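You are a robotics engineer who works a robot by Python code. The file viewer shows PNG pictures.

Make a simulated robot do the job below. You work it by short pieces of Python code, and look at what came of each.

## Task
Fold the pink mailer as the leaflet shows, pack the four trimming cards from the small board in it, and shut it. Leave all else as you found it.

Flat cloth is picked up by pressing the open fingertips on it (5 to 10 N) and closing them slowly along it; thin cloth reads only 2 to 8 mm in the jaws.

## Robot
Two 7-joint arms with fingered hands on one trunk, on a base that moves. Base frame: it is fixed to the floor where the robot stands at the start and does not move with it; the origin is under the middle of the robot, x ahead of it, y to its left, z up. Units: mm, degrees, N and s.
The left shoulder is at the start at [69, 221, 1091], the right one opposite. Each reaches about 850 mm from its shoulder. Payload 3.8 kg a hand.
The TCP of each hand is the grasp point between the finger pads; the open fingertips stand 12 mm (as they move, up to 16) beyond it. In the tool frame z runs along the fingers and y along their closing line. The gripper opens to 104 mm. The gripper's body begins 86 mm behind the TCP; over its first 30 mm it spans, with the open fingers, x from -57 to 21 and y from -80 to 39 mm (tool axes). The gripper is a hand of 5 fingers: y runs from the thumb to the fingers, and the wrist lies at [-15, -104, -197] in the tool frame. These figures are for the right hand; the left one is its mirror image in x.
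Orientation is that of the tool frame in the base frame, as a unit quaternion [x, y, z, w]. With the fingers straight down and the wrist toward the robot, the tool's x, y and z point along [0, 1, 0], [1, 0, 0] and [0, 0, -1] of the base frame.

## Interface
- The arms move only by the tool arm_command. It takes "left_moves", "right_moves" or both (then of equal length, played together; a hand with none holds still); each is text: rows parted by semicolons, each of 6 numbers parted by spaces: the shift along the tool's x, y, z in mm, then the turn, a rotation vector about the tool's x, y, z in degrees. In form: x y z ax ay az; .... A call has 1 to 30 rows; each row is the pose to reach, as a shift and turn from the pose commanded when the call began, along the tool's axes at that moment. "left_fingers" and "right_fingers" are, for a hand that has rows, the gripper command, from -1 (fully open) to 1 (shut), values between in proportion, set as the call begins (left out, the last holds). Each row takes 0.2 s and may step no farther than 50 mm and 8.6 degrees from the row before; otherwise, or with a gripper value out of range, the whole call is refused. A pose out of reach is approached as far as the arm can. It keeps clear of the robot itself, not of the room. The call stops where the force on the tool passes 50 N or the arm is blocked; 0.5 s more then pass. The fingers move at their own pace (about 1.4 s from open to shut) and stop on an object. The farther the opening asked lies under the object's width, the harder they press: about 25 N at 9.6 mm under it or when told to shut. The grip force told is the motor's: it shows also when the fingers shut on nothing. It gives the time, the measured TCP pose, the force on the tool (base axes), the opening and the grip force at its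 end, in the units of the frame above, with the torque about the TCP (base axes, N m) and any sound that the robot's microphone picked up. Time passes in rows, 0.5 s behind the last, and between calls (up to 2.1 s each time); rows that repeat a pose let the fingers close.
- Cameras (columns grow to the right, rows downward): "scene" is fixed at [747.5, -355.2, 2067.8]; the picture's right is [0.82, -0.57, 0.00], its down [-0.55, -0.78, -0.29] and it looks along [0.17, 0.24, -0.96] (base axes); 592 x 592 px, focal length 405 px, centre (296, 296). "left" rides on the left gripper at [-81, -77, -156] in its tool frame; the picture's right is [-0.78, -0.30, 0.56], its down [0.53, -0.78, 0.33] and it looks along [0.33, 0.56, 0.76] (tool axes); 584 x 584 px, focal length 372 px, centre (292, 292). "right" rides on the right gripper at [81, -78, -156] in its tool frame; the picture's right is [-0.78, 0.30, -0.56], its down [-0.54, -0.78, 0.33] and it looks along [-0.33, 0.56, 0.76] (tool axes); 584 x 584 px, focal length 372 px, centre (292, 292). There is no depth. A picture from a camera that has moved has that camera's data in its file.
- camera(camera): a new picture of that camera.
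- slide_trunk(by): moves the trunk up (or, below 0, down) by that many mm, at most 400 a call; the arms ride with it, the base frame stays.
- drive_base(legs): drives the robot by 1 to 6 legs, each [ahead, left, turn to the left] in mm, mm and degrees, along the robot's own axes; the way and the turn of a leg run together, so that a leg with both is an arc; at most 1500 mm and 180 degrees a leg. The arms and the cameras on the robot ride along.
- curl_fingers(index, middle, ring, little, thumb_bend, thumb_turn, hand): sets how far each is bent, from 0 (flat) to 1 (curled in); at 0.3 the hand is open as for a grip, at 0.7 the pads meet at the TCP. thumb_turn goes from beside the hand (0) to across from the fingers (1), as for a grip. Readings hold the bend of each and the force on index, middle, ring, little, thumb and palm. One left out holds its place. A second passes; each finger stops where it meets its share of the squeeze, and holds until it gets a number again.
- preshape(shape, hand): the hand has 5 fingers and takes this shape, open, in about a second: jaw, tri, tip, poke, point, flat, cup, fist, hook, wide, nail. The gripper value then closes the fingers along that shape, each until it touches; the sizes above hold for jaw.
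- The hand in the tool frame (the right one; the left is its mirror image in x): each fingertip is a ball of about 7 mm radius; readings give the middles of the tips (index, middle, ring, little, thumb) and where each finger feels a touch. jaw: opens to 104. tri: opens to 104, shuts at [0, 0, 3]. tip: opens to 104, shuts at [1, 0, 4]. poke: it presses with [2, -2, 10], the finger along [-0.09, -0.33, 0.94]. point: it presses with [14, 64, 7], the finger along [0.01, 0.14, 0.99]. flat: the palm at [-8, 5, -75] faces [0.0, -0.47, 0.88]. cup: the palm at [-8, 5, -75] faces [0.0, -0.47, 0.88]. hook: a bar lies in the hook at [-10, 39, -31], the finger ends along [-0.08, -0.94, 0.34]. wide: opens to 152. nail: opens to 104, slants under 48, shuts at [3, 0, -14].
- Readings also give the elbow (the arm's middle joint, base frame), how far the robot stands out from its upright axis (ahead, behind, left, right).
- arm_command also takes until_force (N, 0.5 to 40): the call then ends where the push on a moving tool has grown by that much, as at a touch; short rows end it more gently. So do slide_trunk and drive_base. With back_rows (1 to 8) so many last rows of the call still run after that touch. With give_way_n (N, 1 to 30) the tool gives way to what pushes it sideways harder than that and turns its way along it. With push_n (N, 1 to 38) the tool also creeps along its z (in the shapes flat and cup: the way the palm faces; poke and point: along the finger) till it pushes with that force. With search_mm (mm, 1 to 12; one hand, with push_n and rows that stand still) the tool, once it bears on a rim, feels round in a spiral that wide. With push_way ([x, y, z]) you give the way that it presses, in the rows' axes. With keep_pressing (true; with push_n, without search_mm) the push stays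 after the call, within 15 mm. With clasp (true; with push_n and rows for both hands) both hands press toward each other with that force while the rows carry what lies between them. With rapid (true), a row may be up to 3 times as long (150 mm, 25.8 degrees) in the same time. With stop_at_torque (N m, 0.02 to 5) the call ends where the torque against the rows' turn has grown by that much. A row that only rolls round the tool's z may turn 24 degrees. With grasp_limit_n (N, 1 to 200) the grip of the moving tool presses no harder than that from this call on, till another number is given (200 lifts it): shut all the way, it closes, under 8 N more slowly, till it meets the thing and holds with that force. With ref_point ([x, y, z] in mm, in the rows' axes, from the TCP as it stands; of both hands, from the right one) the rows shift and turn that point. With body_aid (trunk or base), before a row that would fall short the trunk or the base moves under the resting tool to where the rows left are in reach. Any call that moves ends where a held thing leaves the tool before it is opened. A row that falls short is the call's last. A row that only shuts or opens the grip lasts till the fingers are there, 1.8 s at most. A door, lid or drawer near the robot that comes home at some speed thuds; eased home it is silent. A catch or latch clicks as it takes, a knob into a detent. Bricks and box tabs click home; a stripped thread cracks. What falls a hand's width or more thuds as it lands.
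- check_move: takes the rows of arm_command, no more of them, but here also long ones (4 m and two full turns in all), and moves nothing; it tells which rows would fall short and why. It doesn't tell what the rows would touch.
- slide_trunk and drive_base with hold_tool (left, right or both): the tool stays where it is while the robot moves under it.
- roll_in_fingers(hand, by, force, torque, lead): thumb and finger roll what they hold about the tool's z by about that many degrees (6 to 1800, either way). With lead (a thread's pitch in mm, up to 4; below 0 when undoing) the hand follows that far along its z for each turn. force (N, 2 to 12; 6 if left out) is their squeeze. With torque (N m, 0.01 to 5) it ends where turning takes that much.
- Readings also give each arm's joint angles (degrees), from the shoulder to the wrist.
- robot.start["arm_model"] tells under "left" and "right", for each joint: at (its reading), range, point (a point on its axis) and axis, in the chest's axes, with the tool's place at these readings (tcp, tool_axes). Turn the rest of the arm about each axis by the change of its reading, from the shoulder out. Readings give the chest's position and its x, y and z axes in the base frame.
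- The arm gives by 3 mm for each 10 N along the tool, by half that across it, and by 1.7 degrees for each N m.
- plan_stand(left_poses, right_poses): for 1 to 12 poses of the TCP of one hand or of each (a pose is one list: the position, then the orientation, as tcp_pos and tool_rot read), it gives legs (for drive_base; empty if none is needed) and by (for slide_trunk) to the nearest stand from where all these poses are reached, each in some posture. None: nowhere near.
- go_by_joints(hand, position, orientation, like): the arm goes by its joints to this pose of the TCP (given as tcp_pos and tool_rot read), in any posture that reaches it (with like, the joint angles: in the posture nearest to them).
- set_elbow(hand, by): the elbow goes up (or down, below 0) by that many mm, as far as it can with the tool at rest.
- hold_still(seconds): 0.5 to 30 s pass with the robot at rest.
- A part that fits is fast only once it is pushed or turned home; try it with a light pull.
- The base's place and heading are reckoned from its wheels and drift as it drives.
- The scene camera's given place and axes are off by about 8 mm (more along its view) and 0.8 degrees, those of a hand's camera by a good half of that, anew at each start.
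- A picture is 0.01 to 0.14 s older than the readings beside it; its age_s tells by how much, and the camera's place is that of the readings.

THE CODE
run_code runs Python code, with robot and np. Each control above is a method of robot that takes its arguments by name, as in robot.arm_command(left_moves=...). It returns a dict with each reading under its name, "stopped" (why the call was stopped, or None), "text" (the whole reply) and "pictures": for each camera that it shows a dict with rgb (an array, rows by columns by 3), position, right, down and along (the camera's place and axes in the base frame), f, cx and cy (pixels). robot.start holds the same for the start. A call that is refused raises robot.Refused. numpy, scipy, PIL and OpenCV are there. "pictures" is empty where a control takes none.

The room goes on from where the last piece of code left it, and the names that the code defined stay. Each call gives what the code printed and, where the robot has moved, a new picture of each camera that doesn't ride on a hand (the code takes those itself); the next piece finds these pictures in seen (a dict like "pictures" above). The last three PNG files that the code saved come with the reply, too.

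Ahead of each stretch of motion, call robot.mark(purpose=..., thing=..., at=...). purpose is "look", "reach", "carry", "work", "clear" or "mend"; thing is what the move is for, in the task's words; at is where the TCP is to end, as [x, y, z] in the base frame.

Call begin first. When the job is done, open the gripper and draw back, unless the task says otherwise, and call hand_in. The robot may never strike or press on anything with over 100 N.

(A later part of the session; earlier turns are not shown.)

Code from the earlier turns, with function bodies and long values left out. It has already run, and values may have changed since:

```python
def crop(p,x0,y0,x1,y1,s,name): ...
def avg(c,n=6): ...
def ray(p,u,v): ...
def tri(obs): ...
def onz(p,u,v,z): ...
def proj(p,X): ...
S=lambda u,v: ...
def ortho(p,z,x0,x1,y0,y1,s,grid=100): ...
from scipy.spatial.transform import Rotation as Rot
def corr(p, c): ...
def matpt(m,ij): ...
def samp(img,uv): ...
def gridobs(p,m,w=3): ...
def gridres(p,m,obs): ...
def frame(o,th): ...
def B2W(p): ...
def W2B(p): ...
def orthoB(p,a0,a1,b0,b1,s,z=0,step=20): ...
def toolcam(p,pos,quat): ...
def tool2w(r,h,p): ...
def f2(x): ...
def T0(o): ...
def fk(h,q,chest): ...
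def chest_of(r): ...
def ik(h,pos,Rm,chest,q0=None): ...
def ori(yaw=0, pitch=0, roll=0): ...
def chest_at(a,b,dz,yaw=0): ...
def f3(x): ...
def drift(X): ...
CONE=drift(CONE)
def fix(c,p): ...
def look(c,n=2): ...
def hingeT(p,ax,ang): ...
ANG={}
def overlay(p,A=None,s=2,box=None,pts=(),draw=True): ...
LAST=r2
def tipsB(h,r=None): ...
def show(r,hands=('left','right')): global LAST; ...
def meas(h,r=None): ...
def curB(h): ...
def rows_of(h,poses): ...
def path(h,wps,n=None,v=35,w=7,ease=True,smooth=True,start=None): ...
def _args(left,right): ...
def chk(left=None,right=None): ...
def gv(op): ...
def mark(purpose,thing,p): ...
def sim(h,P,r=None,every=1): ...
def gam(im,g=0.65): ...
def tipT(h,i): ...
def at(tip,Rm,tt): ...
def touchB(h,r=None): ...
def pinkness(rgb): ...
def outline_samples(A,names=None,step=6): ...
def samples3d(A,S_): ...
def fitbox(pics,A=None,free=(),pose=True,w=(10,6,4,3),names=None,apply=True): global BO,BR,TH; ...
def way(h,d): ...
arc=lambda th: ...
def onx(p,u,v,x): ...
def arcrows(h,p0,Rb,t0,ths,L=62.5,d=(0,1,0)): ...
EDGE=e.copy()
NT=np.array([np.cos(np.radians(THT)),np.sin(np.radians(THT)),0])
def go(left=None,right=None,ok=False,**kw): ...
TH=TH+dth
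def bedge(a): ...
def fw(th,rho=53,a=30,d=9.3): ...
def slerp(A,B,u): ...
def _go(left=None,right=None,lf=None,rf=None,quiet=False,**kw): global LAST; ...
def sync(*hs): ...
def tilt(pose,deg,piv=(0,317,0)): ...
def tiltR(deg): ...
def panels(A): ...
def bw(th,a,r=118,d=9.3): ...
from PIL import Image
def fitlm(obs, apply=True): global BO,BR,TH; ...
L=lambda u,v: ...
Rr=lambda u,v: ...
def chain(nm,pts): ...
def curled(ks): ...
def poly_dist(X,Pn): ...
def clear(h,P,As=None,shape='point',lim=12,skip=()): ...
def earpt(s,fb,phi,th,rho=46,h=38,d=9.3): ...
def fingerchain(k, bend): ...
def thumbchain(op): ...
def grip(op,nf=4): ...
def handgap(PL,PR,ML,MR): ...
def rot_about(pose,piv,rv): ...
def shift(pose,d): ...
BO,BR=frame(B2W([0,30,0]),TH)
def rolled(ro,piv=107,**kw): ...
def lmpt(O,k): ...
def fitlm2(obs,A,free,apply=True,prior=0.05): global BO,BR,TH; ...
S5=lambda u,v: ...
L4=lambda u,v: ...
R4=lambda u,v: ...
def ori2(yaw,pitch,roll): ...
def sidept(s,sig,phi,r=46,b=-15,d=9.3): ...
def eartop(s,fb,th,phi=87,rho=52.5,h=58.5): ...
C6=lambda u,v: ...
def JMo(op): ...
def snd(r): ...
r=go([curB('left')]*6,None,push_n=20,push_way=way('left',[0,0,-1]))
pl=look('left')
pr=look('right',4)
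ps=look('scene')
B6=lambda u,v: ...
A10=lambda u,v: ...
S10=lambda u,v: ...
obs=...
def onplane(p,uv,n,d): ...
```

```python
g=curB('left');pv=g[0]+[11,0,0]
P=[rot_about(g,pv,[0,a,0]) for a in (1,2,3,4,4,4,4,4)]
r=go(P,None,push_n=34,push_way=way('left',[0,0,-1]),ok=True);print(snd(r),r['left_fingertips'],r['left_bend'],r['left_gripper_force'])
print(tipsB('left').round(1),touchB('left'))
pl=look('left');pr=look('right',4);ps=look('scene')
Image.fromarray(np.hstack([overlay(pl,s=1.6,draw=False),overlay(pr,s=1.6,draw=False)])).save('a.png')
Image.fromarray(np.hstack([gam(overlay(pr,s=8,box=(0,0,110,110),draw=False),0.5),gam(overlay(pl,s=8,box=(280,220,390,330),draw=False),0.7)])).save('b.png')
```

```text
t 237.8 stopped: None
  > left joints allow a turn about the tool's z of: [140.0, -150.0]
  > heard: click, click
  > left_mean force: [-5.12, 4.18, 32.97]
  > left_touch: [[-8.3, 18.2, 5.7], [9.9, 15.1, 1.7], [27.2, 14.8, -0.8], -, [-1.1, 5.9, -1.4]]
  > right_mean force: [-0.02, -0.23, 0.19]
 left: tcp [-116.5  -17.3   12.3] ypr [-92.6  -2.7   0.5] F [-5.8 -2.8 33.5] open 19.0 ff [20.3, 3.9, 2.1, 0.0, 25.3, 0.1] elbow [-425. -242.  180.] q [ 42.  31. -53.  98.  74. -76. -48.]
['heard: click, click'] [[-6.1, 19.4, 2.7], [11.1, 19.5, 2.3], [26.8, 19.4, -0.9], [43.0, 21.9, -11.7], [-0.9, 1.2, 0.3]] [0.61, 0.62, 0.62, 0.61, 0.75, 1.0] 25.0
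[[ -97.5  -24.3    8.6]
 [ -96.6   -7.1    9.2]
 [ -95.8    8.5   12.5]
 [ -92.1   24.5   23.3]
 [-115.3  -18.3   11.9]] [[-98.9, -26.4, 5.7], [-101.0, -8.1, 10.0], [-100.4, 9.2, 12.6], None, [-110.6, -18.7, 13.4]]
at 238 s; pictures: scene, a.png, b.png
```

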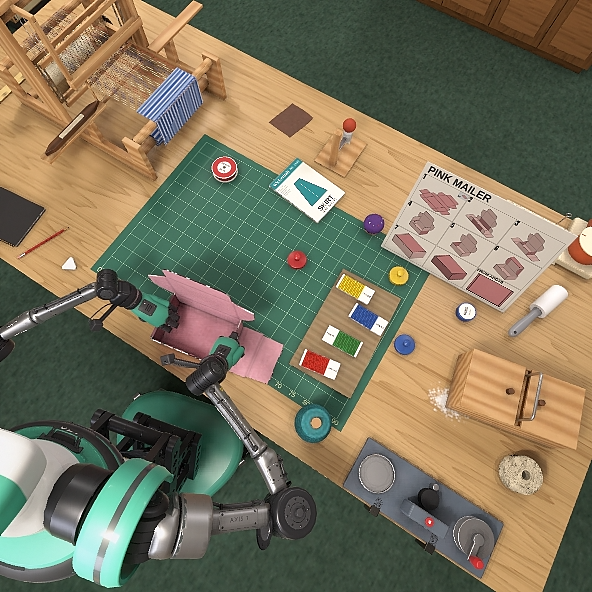

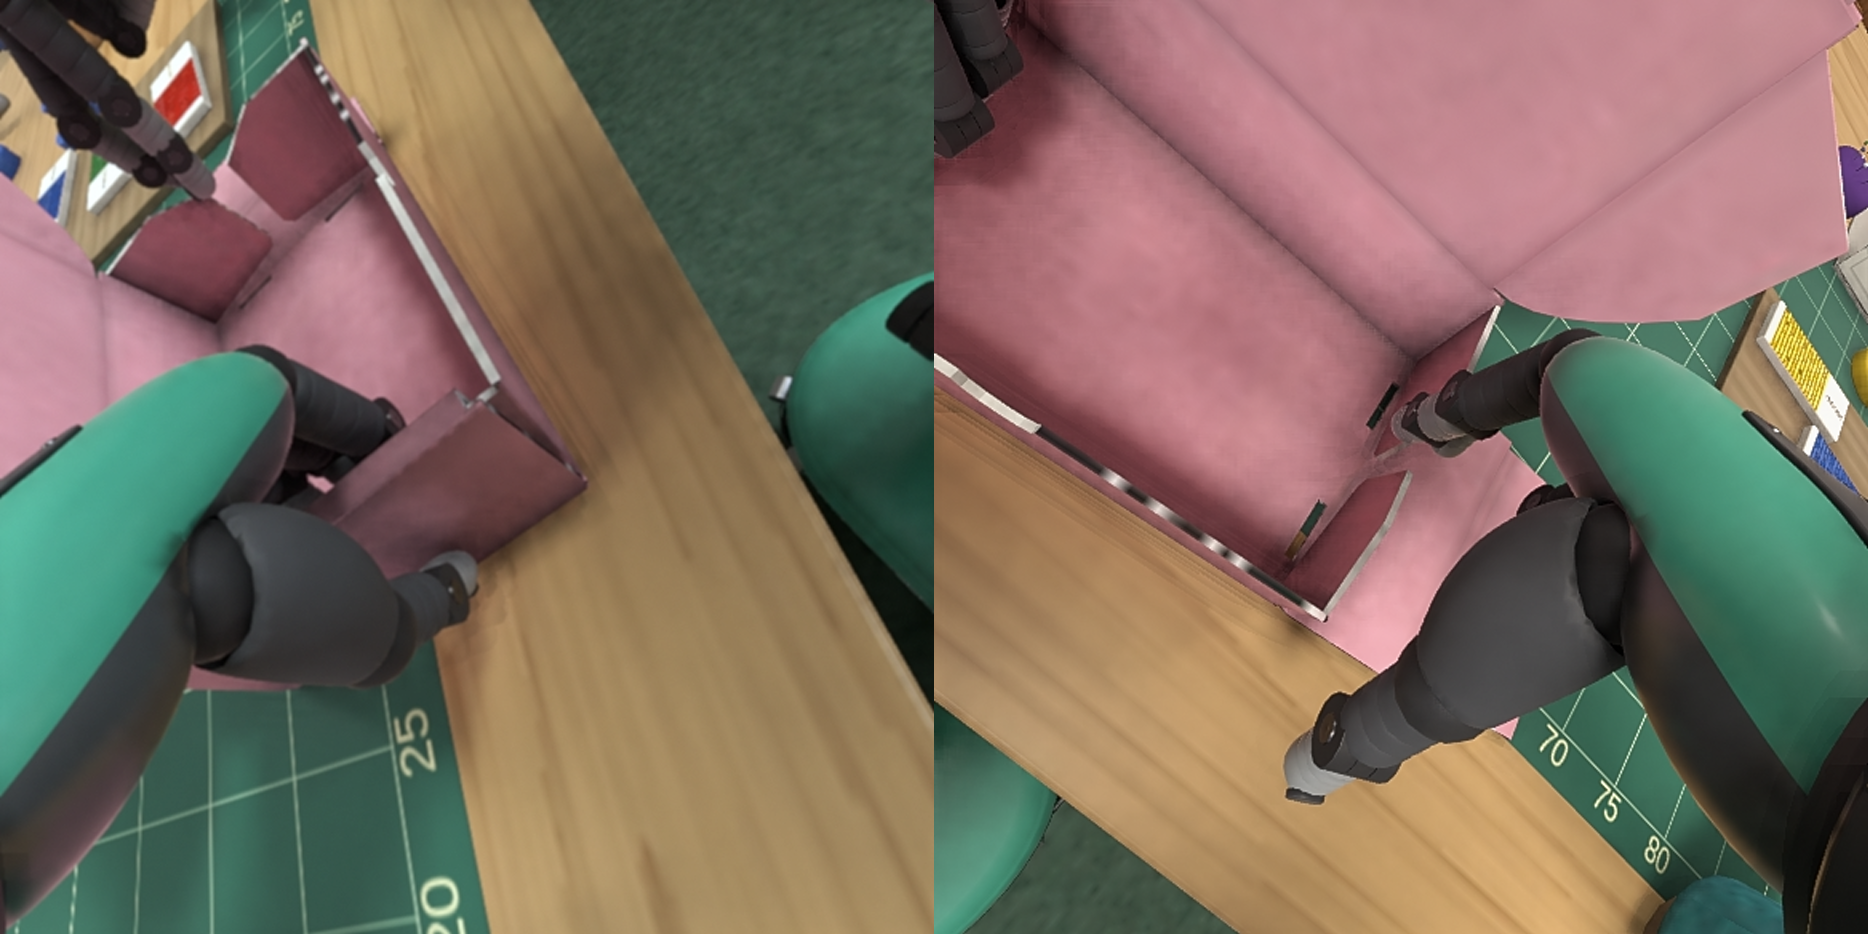

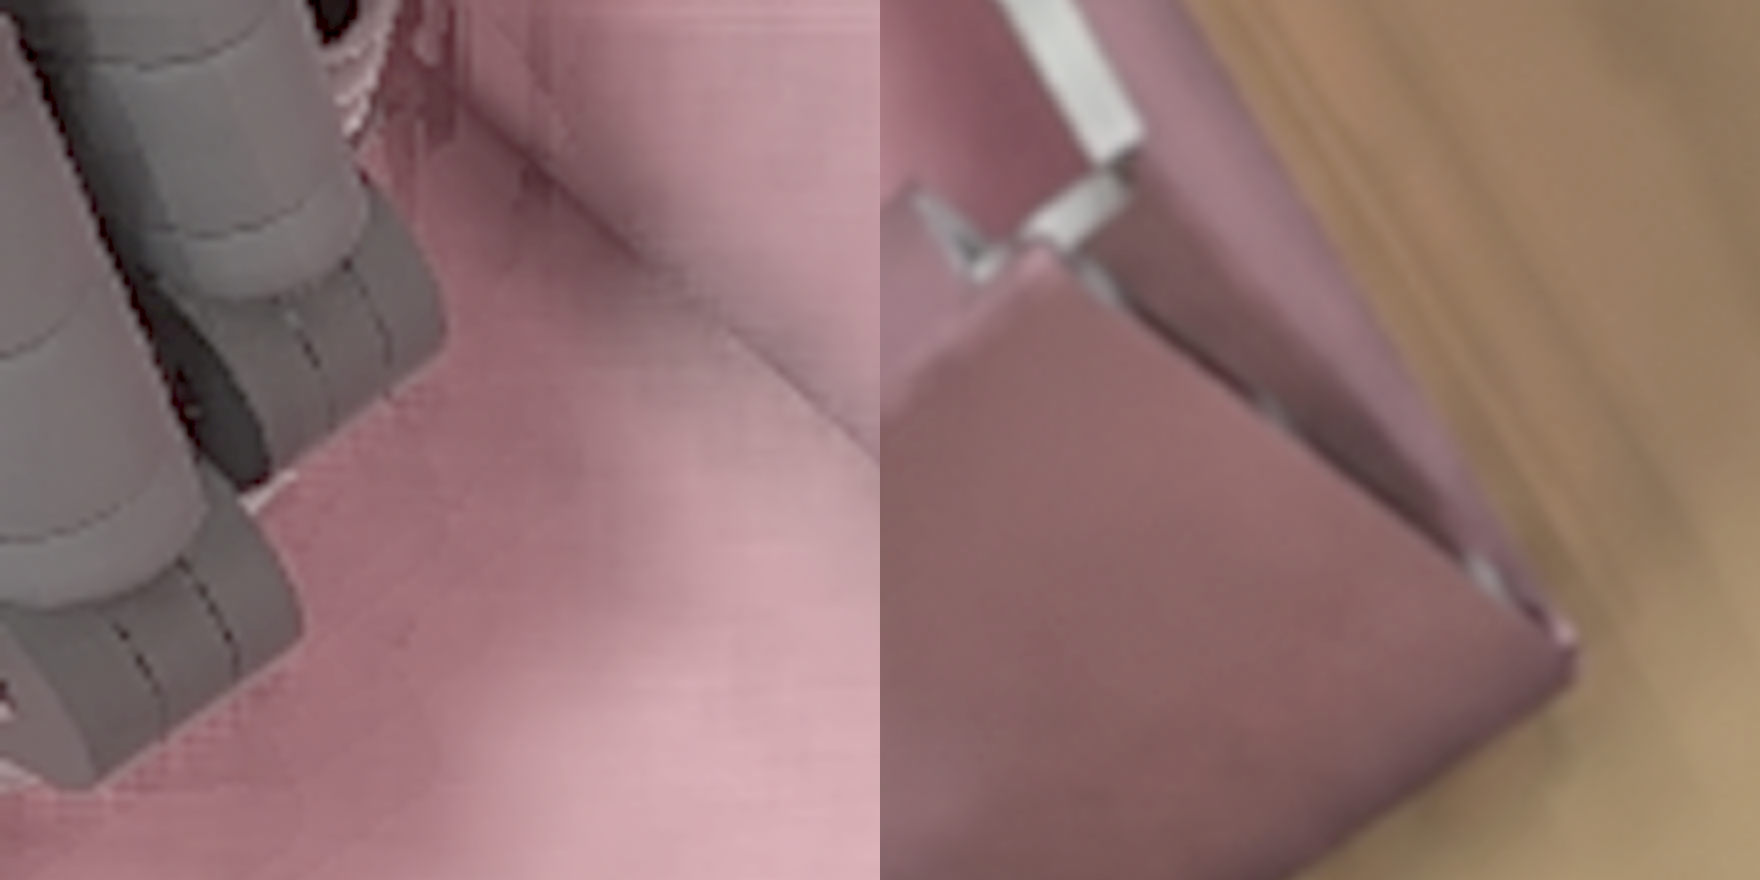

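```python
obs=[(pr,Rr(1383,405),('slotRR',None)),(pr,Rr(1305,532),('slotRF',None)),(pr,Rr(1510,447),('sR',2)),(pr,Rr(1494,309),('ebR',5)),(pr,Rr(1407,471),('efR',3)),(pr,Rr(1323,613),('efR',5)),(pl,L(491,383),('front',6))]
A=fitlm2(obs,ANG,('ebR','efR','front','back'))
print(TH,EDGE,NT,W2B(CONE).round(),'shoulders',[W2B(fk(h,np.array(LAST[h+'_joint angles']),chest_of(LAST))[-1][1]).round() if 0 else None for h in ('left','right')])
outside=lambda W:float(EDGE-np.dot(np.array(W)[:2],NT[:2])) if np.ndim(EDGE)==0 else float(np.dot(np.array(EDGE)[:2]-np.array(W)[:2],NT[:2]))
print('bedge',[round(bedge(a),1) for a in (-107,0,107,238)],'outside',[round(outside(B2W([a,bedge(a),0])),1) for a in (0,100)],outside(B2W([-105,-18,0])))
```

```text
lm [-0.   1.2 -0.1] {'ebR': 86.1, 'efR': 85.5, 'front': 86.3, 'back': 86.6} res mm [[-0.5, 1.2], [-0.3, -0.7], [-0.6, -1.4], [1.2, 0.5], [-0.0, 0.0], [0.0, 0.2], [-0.4, -0.2]]
32.16553625179293 [[ 425.33  279.96  879.8 ]
 [ 704.79 -394.66  879.8 ]] [0.92 0.38 0.  ] [ 396. -109.  155.] shoulders [None, None]
Traceback (most recent call last):
  File "code126", line 5, in <module>
    print('bedge',[round(bedge(a),1) for a in (-107,0,107,238)],'outside',[round(outside(B2W([a,bedge(a),0])),1) for a in (0,100)],outside(B2W([-105,-18,0])))
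                                                                                 ~~~~~~~^^^^^^^^^^^^^^^^^^^^^
  File "code126", line 4, in <lambda>
    outside=lambda W:float(EDGE-np.dot(np.array(W)[:2],NT[:2])) if np.ndim(EDGE)==0 else float(np.dot(np.array(EDGE)[:2]-np.array(W)[:2],NT[:2]))
                                                                                                      ~~~~~~~~~~~~~~~~~~^~~~~~~~~~~~~~~~
ValueError: operands could not be broadcast together with shapes (2,3) (2,)
at 238 s; pictures: none, as the robot has not moved
```

```python
outside=lambda W:float((EDGE[0]-np.array(W))[:2]@NT[:2])
print([round(outside(B2W([a,bedge(a),0])),1) for a in (0,100)],outside(B2W([-105,-18,0])),'cone',outside(CONE))
ANG.update(sL=90,iL=180,ebL=90,efL=90,wL=13)
BO_a,BR_a,TH_a=BO.copy(),BR.copy(),TH
# target frame
pvW=B2W([-105,-18,0]);TH_t=6.5;_,BR_t=frame(BO,TH_t);BO_t=pvW-BR_t@[-105,-18,0]
BO_t=BO_t+NT*(outside(BO_t+BR_t@[238.5,-60.5,0])-40)
print('shift',(BO_t+BR_t@[-105,-18,0]-pvW).round(1),[round(outside(BO_t+BR_t@np.array(p))) for p in ([107,-67,0],[-107,-67,0],[0,0,0],[116,-18,0])])
def T2A(pose):  # pose in the target frame -> current frame
    return (W2B(BO_t+BR_t@pose[0]),BR.T@BR_t@pose[1])
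gm=W2B(meas('left')[0]),BR.T@meas('left')[1];print(gm[0],curB('left')[0])
g1=(gm[0]+[0,0,2.5],gm[1])
gL=T2A(rot_about(g1,[-105,-18,0],[0,0,-2]))
PL=[(curB('left')[0]*0.45+g1[0]*0.55,g1[1]),g1,g1]+path('left',[gL],n=9,start=g1)
TIr=np.array([7.9,58.4,2.6]);TMr=np.array([-9.1,59.2,4.0])
Rs=ori(35,42)
fw_=Rot.from_euler('z',35,degrees=True).apply([0,1,0])
tipE=np.array([212,-46,-34.])
pre=T2A(at(tipE-fw_*52+[0,0,42],ori(35,38),TIr))
sync('right');g=curB('right')
wR=[(g[0]+[3,-4,32],g[1]),([170,-150,105],ori(8,4)),([190,-240,45],ori(9,24)),pre]
PR=path('right',wR,v=34,w=6.5);print(len(PR),pre[0],W2B(BO_t+BR_t@tipE))
for p,R_ in PR: print(p.round(),(p+R_@TIr).round(),round(outside(B2W(p+R_@TMr))),'thumb',(p+R_@[0,-60,2]).round(),round(outside(B2W(p+R_@[0,-60,2]))))
chk(PL,None);chk(None,PR+[T2A(at(tipE,Rs,TIr))]);sim('right',PR+[T2A(at(tipE,Rs,TIr))],every=2);sim('left',PL,every=6)
```

```text
[0.0, 0.0] -104.06628780016672 cone -98.09919972200859
shift [-7.9 -3.3  0. ] [10, -49, -84, -35]
[-116.41  -18.76   12.3 ] [-114.68  -17.93    2.25]
12 [ 191.12 -285.96  -25.91] [ 167.17 -188.94  -34.  ]
[114. -52.  99.] [101.   5.  86.] -166 thumb [ 118. -111.  107.] -50
[119. -59. 104.] [106.  -3.  93.] -160 thumb [ 124. -119.  110.] -43
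[132. -79. 104.] [119. -23.  97.] -142 thumb [ 139. -139.  107.] -26
[ 151. -110.  105.] [136. -53. 101.] -115 thumb [ 158. -170.  104.] 1
[ 168. -143.  105.] [152. -86. 106.] -86 thumb [ 176. -202.  100.] 31
[ 177. -172.  100.] [ 160. -116.  106.] -59 thumb [ 185. -230.   89.] 57
[ 184. -201.   82.] [ 168. -145.   94.] -31 thumb [ 193. -258.   65.] 82
[ 189. -226.   59.] [ 172. -172.   77.] -5 thumb [ 197. -281.   36.] 104
[ 190. -246.   38.] [ 174. -194.   61.] 16 thumb [ 199. -299.   11.] 122
[ 191. -262.   18.] [ 175. -212.   45.] 34 thumb [ 199. -312.  -14.] 135
[ 191. -275.   -4.] [ 175. -227.   27.] 48 thumb [ 199. -323.  -39.] 146
[ 191. -286.  -26.] [ 176. -240.    8.] 61 thumb [ 199. -331.  -64.] 154
check: every row is in reach
left fingertips at the last pose, as now bent (base frame): [[598.0, 82.0, 886.0], [615.0, 83.0, 886.0], [631.0, 84.0, 889.0], [647.0, 82.0, 900.0], [602.0, 101.0, 889.0]]
check: right hand would fall short: row 3, 4, 5, 6, 7, 8, 9, 10, 11, 12, 13 (row 3: joint 4 at its end (1 is at the shoulder); short by 15.0 mm and 2.0 degrees; another posture of the arm reaches the last pose; with body_aid the robot looks for a place from which the rows are in reach)
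right fingertips at the last pose, as now bent (base frame): [[615.0, -228.0, 844.0], [629.0, -239.0, 847.0], [573.0, -309.0, 847.0], [576.0, -321.0, 851.0], [556.0, -291.0, 770.0]]
1 [114. -52.  99.] 0.0 [ 26.  65. -33. 138.  46. -87.  55.] elbow [ 406. -296.  251.] d 279
3 [132. -79. 104.] 12.3 [ 45.  83. -56. 144.  50. -71.  63.] elbow [ 437. -320.  337.] d 250
5 [ 168. -143.  105.] 67.4 [ 73. 105. -90. 144.  64. -46.  41.] elbow [ 447. -416.  386.] d 250
7 [ 184. -201.   82.] 75.8 [  6. 117. -86. 144.  93.  51. -21.] elbow [ 428. -378.  476.] d 250
9 [ 190. -246.   38.] 23.7 [-17. 101. -82. 144.  94.  78. -44.] elbow [ 445. -359.  395.] d 250
11 [ 191. -275.   -4.] 0.0 [-20.  90. -85. 135.  88.  85. -47.] elbow [ 446. -381.  340.] d 291
13 [ 182. -232.  -71.] 0.0 [-14.  74. -81. 117.  87.  82. -43.] elbow [ 429. -399.  266.] d 375
1 [-116.  -18.    9.] 0.0 [ 42.  31. -53.  97.  74. -75. -49.] elbow [-427. -247.  178.] d 455
7 [-117.  -20.   15.] 0.0 [ 45.  28. -54.  93.  79. -81. -60.] elbow [-417. -233.  185.] d 470
12 [-117.  -22.   15.] 0.0 [ 49.  25. -56.  87.  84. -89. -75.] elbow [-401. -216.  192.] d 492
at 238 s; pictures: scene
```

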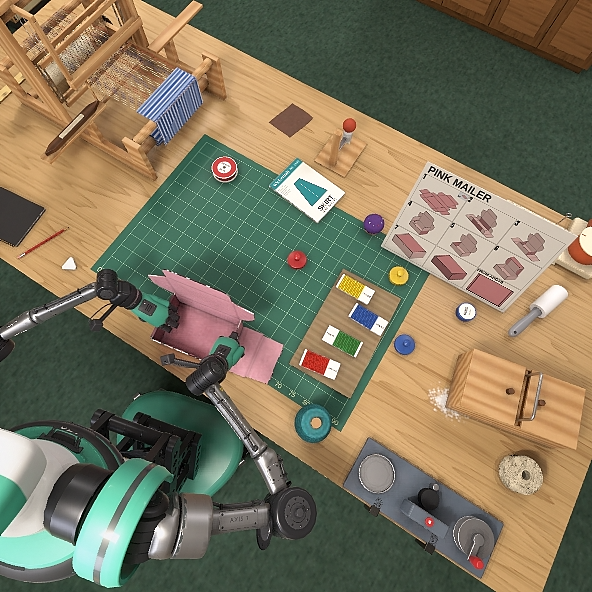

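```python
ET=np.array([NT[1],-NT[0],0.])  # along the table edge, to the right
TH_t=24.0;_,BR_t=frame(BO,TH_t);BO_t=BO-200*ET;BO_t=BO_t+NT*(outside(BO_t)+128)
print(W2B(BO_t).round(),'cone in new',((CONE-BO_t)@BR_t).round(),'chalk',((onz(ps,69,264,BO[2])-BO_t)@BR_t).round())
gL=T2A(g1)
PL=[(curB('left')[0]*0.45+g1[0]*0.55,g1[1]),g1,g1]+path('left',[gL],n=10,start=g1)
pre=T2A(at([268,-22,72],ori(70,20),TMr))
PR=path('right',[(g[0]+[3,-4,30],ori(6,-10)),([128,-50,92],ori(28,-2)),pre],n=13)
print(pre[0],[round(float(np.degrees(Rot.from_matrix(a[1].T@b[1]).magnitude())),1) for a,b in zip([g]+PR,PR)])
chk(PL,PR);sim('right',PR,every=3);sim('left',PL,every=6)
T2r=np.array([-10.9,78.4,-0.7])
test=[T2A(x) for x in [at([258,-22,7],ori(70,27),T2r),at([226,-22,7],ori(70,27),T2r),at([190,-22,82],ori(80,27),T2r),at([118,-15,116],ori(90,13),T2r),at([62,-9,93],ori(90,6),TMr),([104,-15,30],ori(90,0))]]
chk(None,PR+test);sim('right',PR[-1:]+test)
for p,R_ in test[:3]: print('wrist',(p+R_@[-15,-104,-197]).round(),'cam',(p+R_@[81,-78,-156]).round())
```

```text
[-199.   22.    0.] cone in new [608. -46. 155.] chalk [-278.  -21.    0.]
[109.03 -72.47  55.51] [1.0, 3.3, 5.0, 5.5, 5.9, 6.1, 6.3, 6.2, 5.9, 5.5, 5.0, 4.6, 4.4]
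check: every row is in reach
left fingertips at the last pose, as now bent (base frame): [[534.0, 273.0, 887.0], [550.0, 279.0, 887.0], [564.0, 286.0, 890.0], [580.0, 290.0, 901.0], [532.0, 293.0, 890.0]]
right fingertips at the last pose, as now bent (base frame): [[673.0, -64.0, 952.0], [690.0, -59.0, 953.0], [711.0, -140.0, 986.0], [722.0, -142.0, 993.0], [688.0, -171.0, 915.0]]
1 [114. -53.  98.] 0.0 [ 26.  65. -33. 138.  47. -86.  54.] elbow [ 407. -298.  253.] d 279
4 [124. -51.  97.] 0.0 [ 20.  76. -29. 139.  52. -68.  43.] elbow [ 431. -324.  298.] d 273
7 [127. -51.  87.] 0.0 [ 14.  91. -32. 138.  59. -39.  28.] elbow [ 444. -346.  364.] d 279
10 [121. -60.  72.] 0.0 [  9.  97. -36. 134.  81. -15.  -7.] elbow [ 444. -351.  393.] d 298
13 [109. -72.  56.] 0.0 [ 22.  94. -54. 129. 138. -14. -77.] elbow [ 446. -354.  371.] d 321
1 [-116.  -18.    9.] 0.0 [ 42.  31. -53.  97.  74. -75. -49.] elbow [-427. -247.  178.] d 455
7 [-193.   -4.   15.] 0.0 [ 42.  38. -48.  95.  82. -79. -61.] elbow [-460. -260.  194.] d 465
13 [-317.   20.   15.] 0.0 [ 44.  45. -43.  81.  91. -87. -82.] elbow [-488. -269.  218.] d 510
check: every row is in reach
right fingertips at the last pose, as now bent (base frame): [[600.0, 141.0, 907.0], [614.0, 152.0, 907.0], [655.0, 98.0, 966.0], [666.0, 102.0, 973.0], [654.0, 40.0, 910.0]]
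1 [109. -72.  56.] 0.0 [-22. 105. -15. 129.  14.  11.  53.] elbow [ 434. -318.  420.] d 321
2 [109. -79. -29.] 0.0 [ -7.  80. -36. 116. -13.  18.  59.] elbow [ 437. -361.  297.] d 382
3 [ 78. -74. -29.] 0.0 [  4.  76. -47. 117. -22.  14.  68.] elbow [ 431. -350.  280.] d 376
4 [ 49. -59.  46.] 0.0 [ 24.  78. -53. 121. -47.  23. 100.] elbow [ 432. -327.  299.] d 357
5 [-10. -31.  98.] 0.0 [ 50.  62. -61. 118. -83.  48. 143.] elbow [ 390. -247.  272.] d 370
6 [-82. -13.  91.] 0.0 [ 59.  44. -67. 111. -98.  55. 158.] elbow [ 326. -184.  253.] d 403
7 [-98.  -7.  30.] 0.0 [  58.   37.  -73.  102. -105.   56.  159.] elbow [ 293. -171.  235.] d 435
wrist [ 277. -151.   99.] cam [ 195. -216.   74.]
wrist [ 245. -147.   99.] cam [ 163. -212.   74.]
wrist [ 226. -101.  174.] cam [ 157. -179.  149.]
at 238 s; pictures: scene
```

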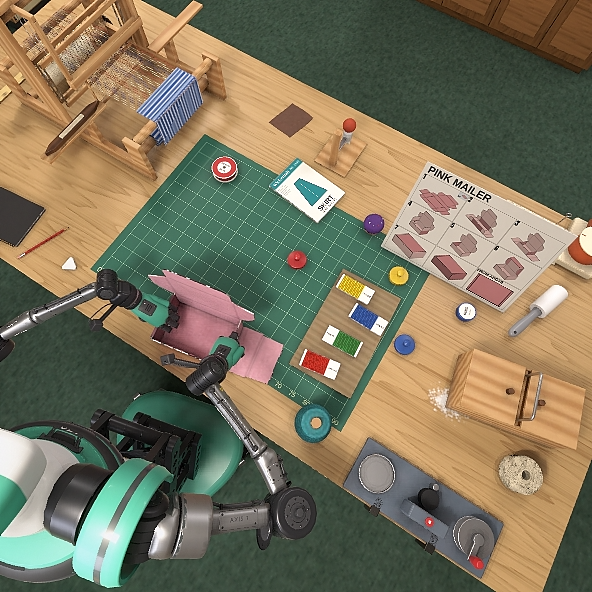

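```python
TH_t=27.0;_,BR_t=frame(BO,TH_t);BO_t=BO-195*ET;BO_t=BO_t+NT*(outside(BO_t)+150)
print(W2B(BO_t).round(),'cone in new',((CONE-BO_t)@BR_t).round(),'chalk',((onz(ps,69,264,BO[2])-BO_t)@BR_t).round(),'board',((onz(ps,289.4,363.6,BO[2]+8)-BO_t)@BR_t).round())
gL=T2A(g1)
PL=[(curB('left')[0]*0.45+g1[0]*0.55,g1[1]),g1,g1]+path('left',[gL],n=12,start=g1)
pre=T2A(at([266,-15,72],ori(88,20),TMr))
PR=path('right',[(g[0]+[3,-2,30],ori(8,-10)),([128,-30,92],ori(42,-4)),pre],n=15)
print(pre[0],[round(float(np.degrees(Rot.from_matrix(a[1].T@b[1]).magnitude())),1) for a,b in zip([g]+PR,PR)])
chk(PL,PR);sim('left',PL,every=7)
test=[T2A(x) for x in [at([258,-15,7],ori(88,27),T2r),at([226,-15,7],ori(88,27),T2r),at([190,-15,82],ori(89,27),T2r),at([118,-15,116],ori(90,13),T2r),at([62,-9,93],ori(90,6),TMr),([104,-15,30],ori(90,0))]]
chk(None,PR+test);sim('right',PR+test,every=1)
for p,R_ in test[:3]: print('wrist',(p+R_@[-15,-104,-197]).round(),'cam',(p+R_@[81,-78,-156]).round())
```

```text
[-190.   43.    0.] cone in new [598. -99. 155.] chalk [-285.  -28.    0.] board [467.  16.   8.]
[128.53 -11.88  55.51] [2.7, 4.4, 5.3, 5.7, 6.2, 6.5, 6.8, 6.9, 6.8, 6.5, 6.2, 5.7, 5.3, 5.0, 4.8]
check: every row is in reach
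left fingertips at the last pose, as now bent (base frame): [[552.0, 274.0, 887.0], [568.0, 281.0, 887.0], [582.0, 288.0, 890.0], [598.0, 292.0, 901.0], [549.0, 293.0, 890.0]]
right fingertips at the last pose, as now bent (base frame): [[717.0, -56.0, 952.0], [730.0, -45.0, 953.0], [779.0, -113.0, 986.0], [791.0, -111.0, 993.0], [769.0, -150.0, 915.0]]
1 [-116.  -18.    9.] 0.0 [ 42.  31. -53.  97.  74. -75. -49.] elbow [-427. -247.  178.] d 455
8 [-194.    3.   15.] 0.0 [ 43.  37. -48.  93.  82. -79. -60.] elbow [-457. -257.  194.] d 469
15 [-308.   35.   15.] 0.0 [ 46.  42. -44.  79.  90. -86. -80.] elbow [-479. -259.  217.] d 517
check: every row is in reach
right fingertips at the last pose, as now bent (base frame): [[625.0, 145.0, 907.0], [639.0, 156.0, 907.0], [683.0, 105.0, 966.0], [693.0, 109.0, 973.0], [684.0, 47.0, 909.0]]
1 [114. -51.  99.] 0.0 [ 26.  65. -33. 138.  48. -85.  53.] elbow [ 408. -298.  255.] d 281
2 [117. -51. 101.] 0.0 [ 25.  68. -32. 138.  50. -81.  48.] elbow [ 414. -303.  264.] d 280
3 [119. -49. 100.] 0.0 [ 24.  70. -31. 137.  53. -76.  43.] elbow [ 420. -309.  274.] d 283
4 [122. -45.  99.] 0.0 [ 23.  73. -30. 136.  56. -71.  36.] elbow [ 424. -315.  284.] d 288
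5 [125. -40.  97.] 0.0 [ 22.  74. -29. 135.  60. -66.  28.] elbow [ 428. -319.  291.] d 296
6 [127. -34.  95.] 0.0 [ 21.  76. -29. 132.  64. -62.  19.] elbow [ 430. -321.  296.] d 306
7 [128. -30.  92.] 0.0 [ 21.  76. -29. 130.  69. -59.   9.] elbow [ 430. -322.  298.] d 316
8 [128. -27.  89.] 0.0 [ 19.  78. -28. 128.  76. -52.  -2.] elbow [ 434. -328.  307.] d 326
9 [128. -24.  85.] 0.0 [ 16.  79. -27. 125.  85. -47. -14.] elbow [ 436. -331.  310.] d 339
10 [128. -21.  81.] 0.0 [ 14.  79. -26. 122.  94. -45. -28.] elbow [ 435. -333.  307.] d 354
11 [128. -19.  76.] 0.0 [ 12.  77. -24. 118. 102. -46. -41.] elbow [ 433. -334.  296.] d 370
12 [128. -16.  71.] 0.0 [ 11.  74. -23. 115. 108. -49. -52.] elbow [ 429. -333.  282.] d 386
13 [129. -15.  66.] 0.0 [ 11.  71. -22. 111. 112. -52. -61.] elbow [ 423. -332.  267.] d 401
14 [129. -13.  61.] 0.0 [ 11.  67. -21. 107. 115. -57. -68.] elbow [ 416. -329.  253.] d 417
15 [129. -12.  56.] 0.0 [ 12.  64. -22. 103. 117. -61. -74.] elbow [ 409. -324.  240.] d 432
16 [133. -15. -29.] 0.0 [  8.  54. -22.  89. 120. -64. -92.] elbow [ 380. -332.  191.] d 485
17 [101. -12. -29.] 0.0 [ 10.  51. -25.  91. 117. -61. -89.] elbow [ 371. -326.  183.] d 478
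18 [65. -7. 46.] 0.0 [ 15.  55. -25. 102. 115. -59. -75.] elbow [ 381. -312.  201.] d 437
19 [ 1. -0. 98.] 0.0 [ 34.  48. -36. 110.  91. -66. -45.] elbow [ 351. -250.  205.] d 406
20 [-71.  14.  91.] 0.0 [ 45.  34. -46. 103.  77. -71. -33.] elbow [ 290. -198.  196.] d 432
21 [-88.  19.  30.] 0.0 [ 45.  29. -53.  96.  70. -69. -34.] elbow [ 263. -191.  185.] d 460
wrist [315. -22.  99.] cam [ 262. -112.   74.]
wrist [283. -19.  99.] cam [ 230. -109.   74.]
wrist [248. -12. 174.] cam [ 196. -103.  149.]
at 238 s; pictures: scene
```

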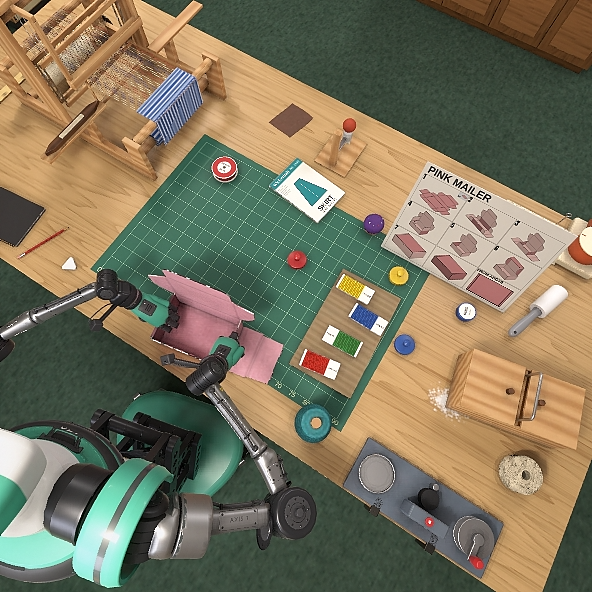

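```python
BO_t=BO-245*ET;BO_t=BO_t+NT*(outside(BO_t)+150)
print(W2B(BO_t).round(),'cone in new',((CONE-BO_t)@BR_t).round(),'chalk',((onz(ps,69,264,BO[2])-BO_t)@BR_t).round())
gL=T2A(g1)
PL=[(curB('left')[0]*0.45+g1[0]*0.55,g1[1]),g1,g1]+path('left',[gL],n=12,start=g1)
pre=T2A(at([266,-15,72],ori(88,20),TMr))
PR=path('right',[(g[0]+[2,-2,30],ori(8,-10)),([108,-26,94],ori(42,-4)),pre],n=15)
rollL=T2A(rot_about(g1,[-109,0,-2],[0,-19,0]))
chk(PL+[rollL],PR+[pre]);sim('left',PL+[rollL],every=15)
test=[T2A(x) for x in [at([258,-15,7],ori(88,27),T2r),at([226,-15,7],ori(88,27),T2r),at([190,-15,82],ori(89,27),T2r)]]
chk(None,PR+test);sim('right',PR+test,every=3)
def conegap(h,P,r=None):
    r=r or LAST;q=np.array(r[h+'_joint angles']);ch=chest_of(r);c=W2B(CONE);o=[]
    for p,Rm in P:
        q,e,pts=ik(h,B2W(p),BR@Rm,ch,q);E=W2B(pts[3]);Wr=W2B(pts[5]);X=np.array([Wr+(E-Wr)*u for u in np.linspace(0,1,20)]);rr=np.interp(np.linspace(0,1,20),[0,0.12,0.2,0.7,1],[50,48,28,36,55])
        Z=np.linspace(0,155,12);C=np.c_[np.full(12,c[0]),np.full(12,c[1]),Z];rc=np.interp(Z,[0,155],[50,24])
        o.append(int((np.linalg.norm(X[:,None]-C[None],axis=2)-rr[:,None]-rc[None]).min()))
    print('cone gap',o)
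conegap('right',PR+test)
handgap(PL,PR,grip(12),grip(104,2))
# clearance of the right hand to the moving box
for i in (0,1,2,3,4,6,8):
    d=PL[i][0]-g1[0] if i>2 else np.zeros(3);clear('right',[(PR[i][0]-d,PR[i][1])],shape=grip(104,2))
```

```text
[-240.   52.    0.] cone in new [ 648. -103.  155.] chalk [-235.  -32.    0.]
check: every row is in reach
left fingertips at the last pose, as now bent (base frame): [[531.0, 324.0, 890.0], [546.0, 331.0, 890.0], [560.0, 340.0, 893.0], [574.0, 347.0, 905.0], [528.0, 343.0, 887.0]]
right fingertips at the last pose, as now bent (base frame): [[697.0, -9.0, 952.0], [711.0, 1.0, 953.0], [760.0, -67.0, 986.0], [772.0, -65.0, 993.0], [750.0, -104.0, 915.0]]
1 [-116.  -18.    9.] 0.0 [ 42.  31. -53.  97.  74. -75. -49.] elbow [-427. -247.  178.] d 455
16 [-362.   44.   11.] 0.0 [  47.   39.  -36.   54.  103.  -96. -102.] elbow [-469. -248.  216.] d 580
check: every row is in reach
right fingertips at the last pose, as now bent (base frame): [[668.0, 44.0, 949.0], [682.0, 55.0, 950.0], [734.0, -15.0, 973.0], [745.0, -14.0, 979.0], [720.0, -45.0, 899.0]]
1 [114. -51.  99.] 0.0 [ 26.  65. -33. 138.  48. -85.  53.] elbow [ 407. -297.  254.] d 281
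4 [112. -43.  99.] 0.0 [ 24.  70. -31. 136.  54. -74.  36.] elbow [ 418. -307.  272.] d 289
7 [108. -26.  94.] 0.0 [ 24.  70. -31. 130.  65. -64.  11.] elbow [ 419. -308.  274.] d 317
10 [ 99. -15.  83.] 0.0 [ 19.  71. -28. 122.  85. -50. -21.] elbow [ 422. -319.  273.] d 353
13 [87. -7. 67.] 0.0 [ 17.  63. -26. 112. 102. -54. -52.] elbow [ 405. -314.  237.] d 397
16 [ 83.  -6. -29.] 0.0 [ 11.  48. -25.  91. 113. -61. -86.] elbow [ 360. -321.  172.] d 478
18 [16.  1. 46.] 0.0 [ 19.  47. -29. 102. 106. -58. -68.] elbow [ 354. -294.  178.] d 437
cone gap [126, 131, 134, 136, 133, 129, 125, 121, 113, 102, 90, 78, 67, 58, 51, 35, 54, 67]
hands: ['f3-f0T 163', 'f3-f0T 159', 'f3-f0T 154', 'f3-f0T 164', 'f3-f0T 175', 'f3-f0T 187', 'f3-f0T 201', 'f3-f0T 217', 'f3-f0T 235', 'f3-f0T 253', 'f3-f0T 270', 'f3-f0T 287', 'f1-f0T 302', 'f1-f0T 316', 'f3-f1T 328']
1 [114. -51.  99.] low f1T 79 []
1 [114. -51. 101.] low f1T 81 []
1 [113. -48. 100.] low f1T 82 []
1 [129. -48.  99.] low f1T 82 []
1 [145. -46.  98.] low f1T 81 []
1 [182. -45.  94.] low f1T 80 []
1 [223. -49.  87.] low thT 74 []
at 238 s; pictures: scene
```

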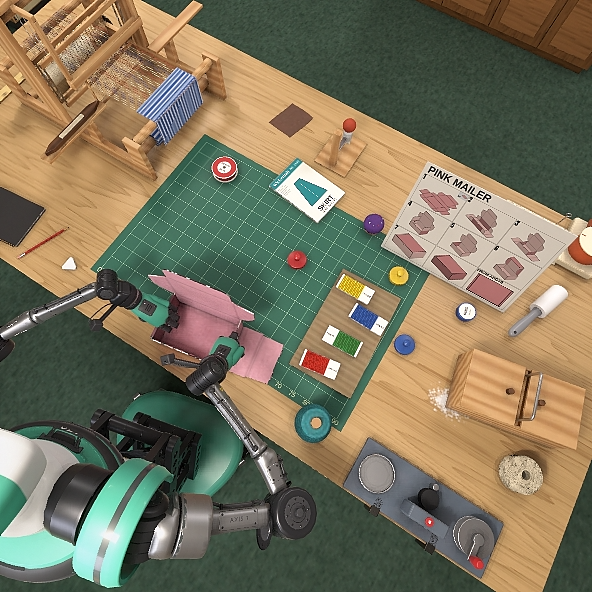

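```python
g2=shift(g1,[0,0,3.5]);gL=T2A(g2)
PL=[(curB('left')[0]*0.45+g2[0]*0.55,g2[1]),g2,g2]+path('left',[gL],n=12,start=g2)
PR[0]=(0.35*g[0]+0.65*PR[0][0],PR[0][1])
mark('carry','mailer, to the left for room at its right flap',PL[-1][0])
r=go(PL,PR)
BO,BR,TH=BO_t.copy(),BR_t.copy(),TH_t
r=robot.curl_fingers(hand='right',index=0.18,middle=0.18,ring=0.16,little=0.12,thumb_bend=0.9,thumb_turn=0.1);show(r)
print(r['right_fingertips'],r['right_bend']);print(tipsB('left').round(1),touchB('left'))
pl=look('left');pr=look('right');ps=look('scene')
Image.fromarray(np.hstack([overlay(pl,s=1.6),overlay(pr,s=1.6)])).save('a.png')
Image.fromarray(overlay(ps,s=5,box=(20,180,340,440))).save('b.png')
```

```text
t 241.3 stopped: None
  > left joints allow a turn about the tool's z of: [100.0, -180.0]
  > right joints allow a turn about the tool's z of: [40.0, -140.0]
  > left_touch: [[-7.8, 17.2, 3.3], [10.2, 16.0, 1.8], [27.6, 14.4, -0.5], -, [-0.9, 7.0, -0.8]]
 left: tcp [-358.8   41.8   13.7] ypr [-97.7  -2.5   0.3] F [ 1.1 -0.8  3.9] open 18.2 ff [12.7, 4.0, 2.0, 0.0, 17.3, 0.0] elbow [-484. -263.  222.] q [ 46.  44. -41.  72.  91. -89. -88.]
 right: tcp [77.  -1.5 55.1] ypr [83.  20.2 -0.4] F [0.4 0.9 0.6] open 102.7 ff [0.0, 0.0, 0.1, 0.0, 0.1, 0.0] elbow [ 392. -300.  221.] q [ 20.  59. -29. 105. 110. -58. -67.]
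t 242.6 stopped: None
  > left_mean force: [0.55, -1.32, 4.47]
  > left_touch: [[-7.7, 17.5, 2.8], [9.8, 16.0, 1.9], [27.6, 14.9, -0.7], -, [-1.1, 6.4, -0.2]]
  > right_mean force: [0.03, 0.02, -0.07]
 left: tcp [-117.7  -20.5   13.7] ypr [-92.4  -2.6   0.4] F [ 1.4 -0.1  5.3] open 18.2 ff [12.5, 4.0, 1.9, 0.0, 16.9, 0.0] elbow [-215. -335.  222.] q [ 46.  44. -41.  72.  91. -89. -87.]
 right: tcp [320.7 -24.4  55. ] ypr [88.1 20.2 -0.4] F [-0.8  0.6 -1.2] open 39.1 ff [0.2, 0.1, 0.0, 0.1, 0.0, 0.0] elbow [ 660. -293.  221.] q [ 20.  59. -29. 105. 110. -58. -67.]
[[8.4, 75.4, -5.6], [-10.9, 78.5, -0.4], [-26.9, 3.5, -28.5], [-39.3, 1.0, -38.6], [24.6, 24.2, -19.6]] [0.19, 0.18, 0.79, 0.8, 0.89, 0.85]
[[ -97.8  -28.8    9.6]
 [ -96.3  -10.2   10.4]
 [ -96.1    5.6   14.1]
 [ -93.5   21.5   24.7]
 [-115.8  -22.    14.5]] [[-100.7, -28.8, 10.0], [-101.4, -11.3, 11.2], [-101.6, 6.5, 13.9], None, [-111.3, -21.8, 13.6]]
at 243 s; pictures: scene, a.png, b.png
```

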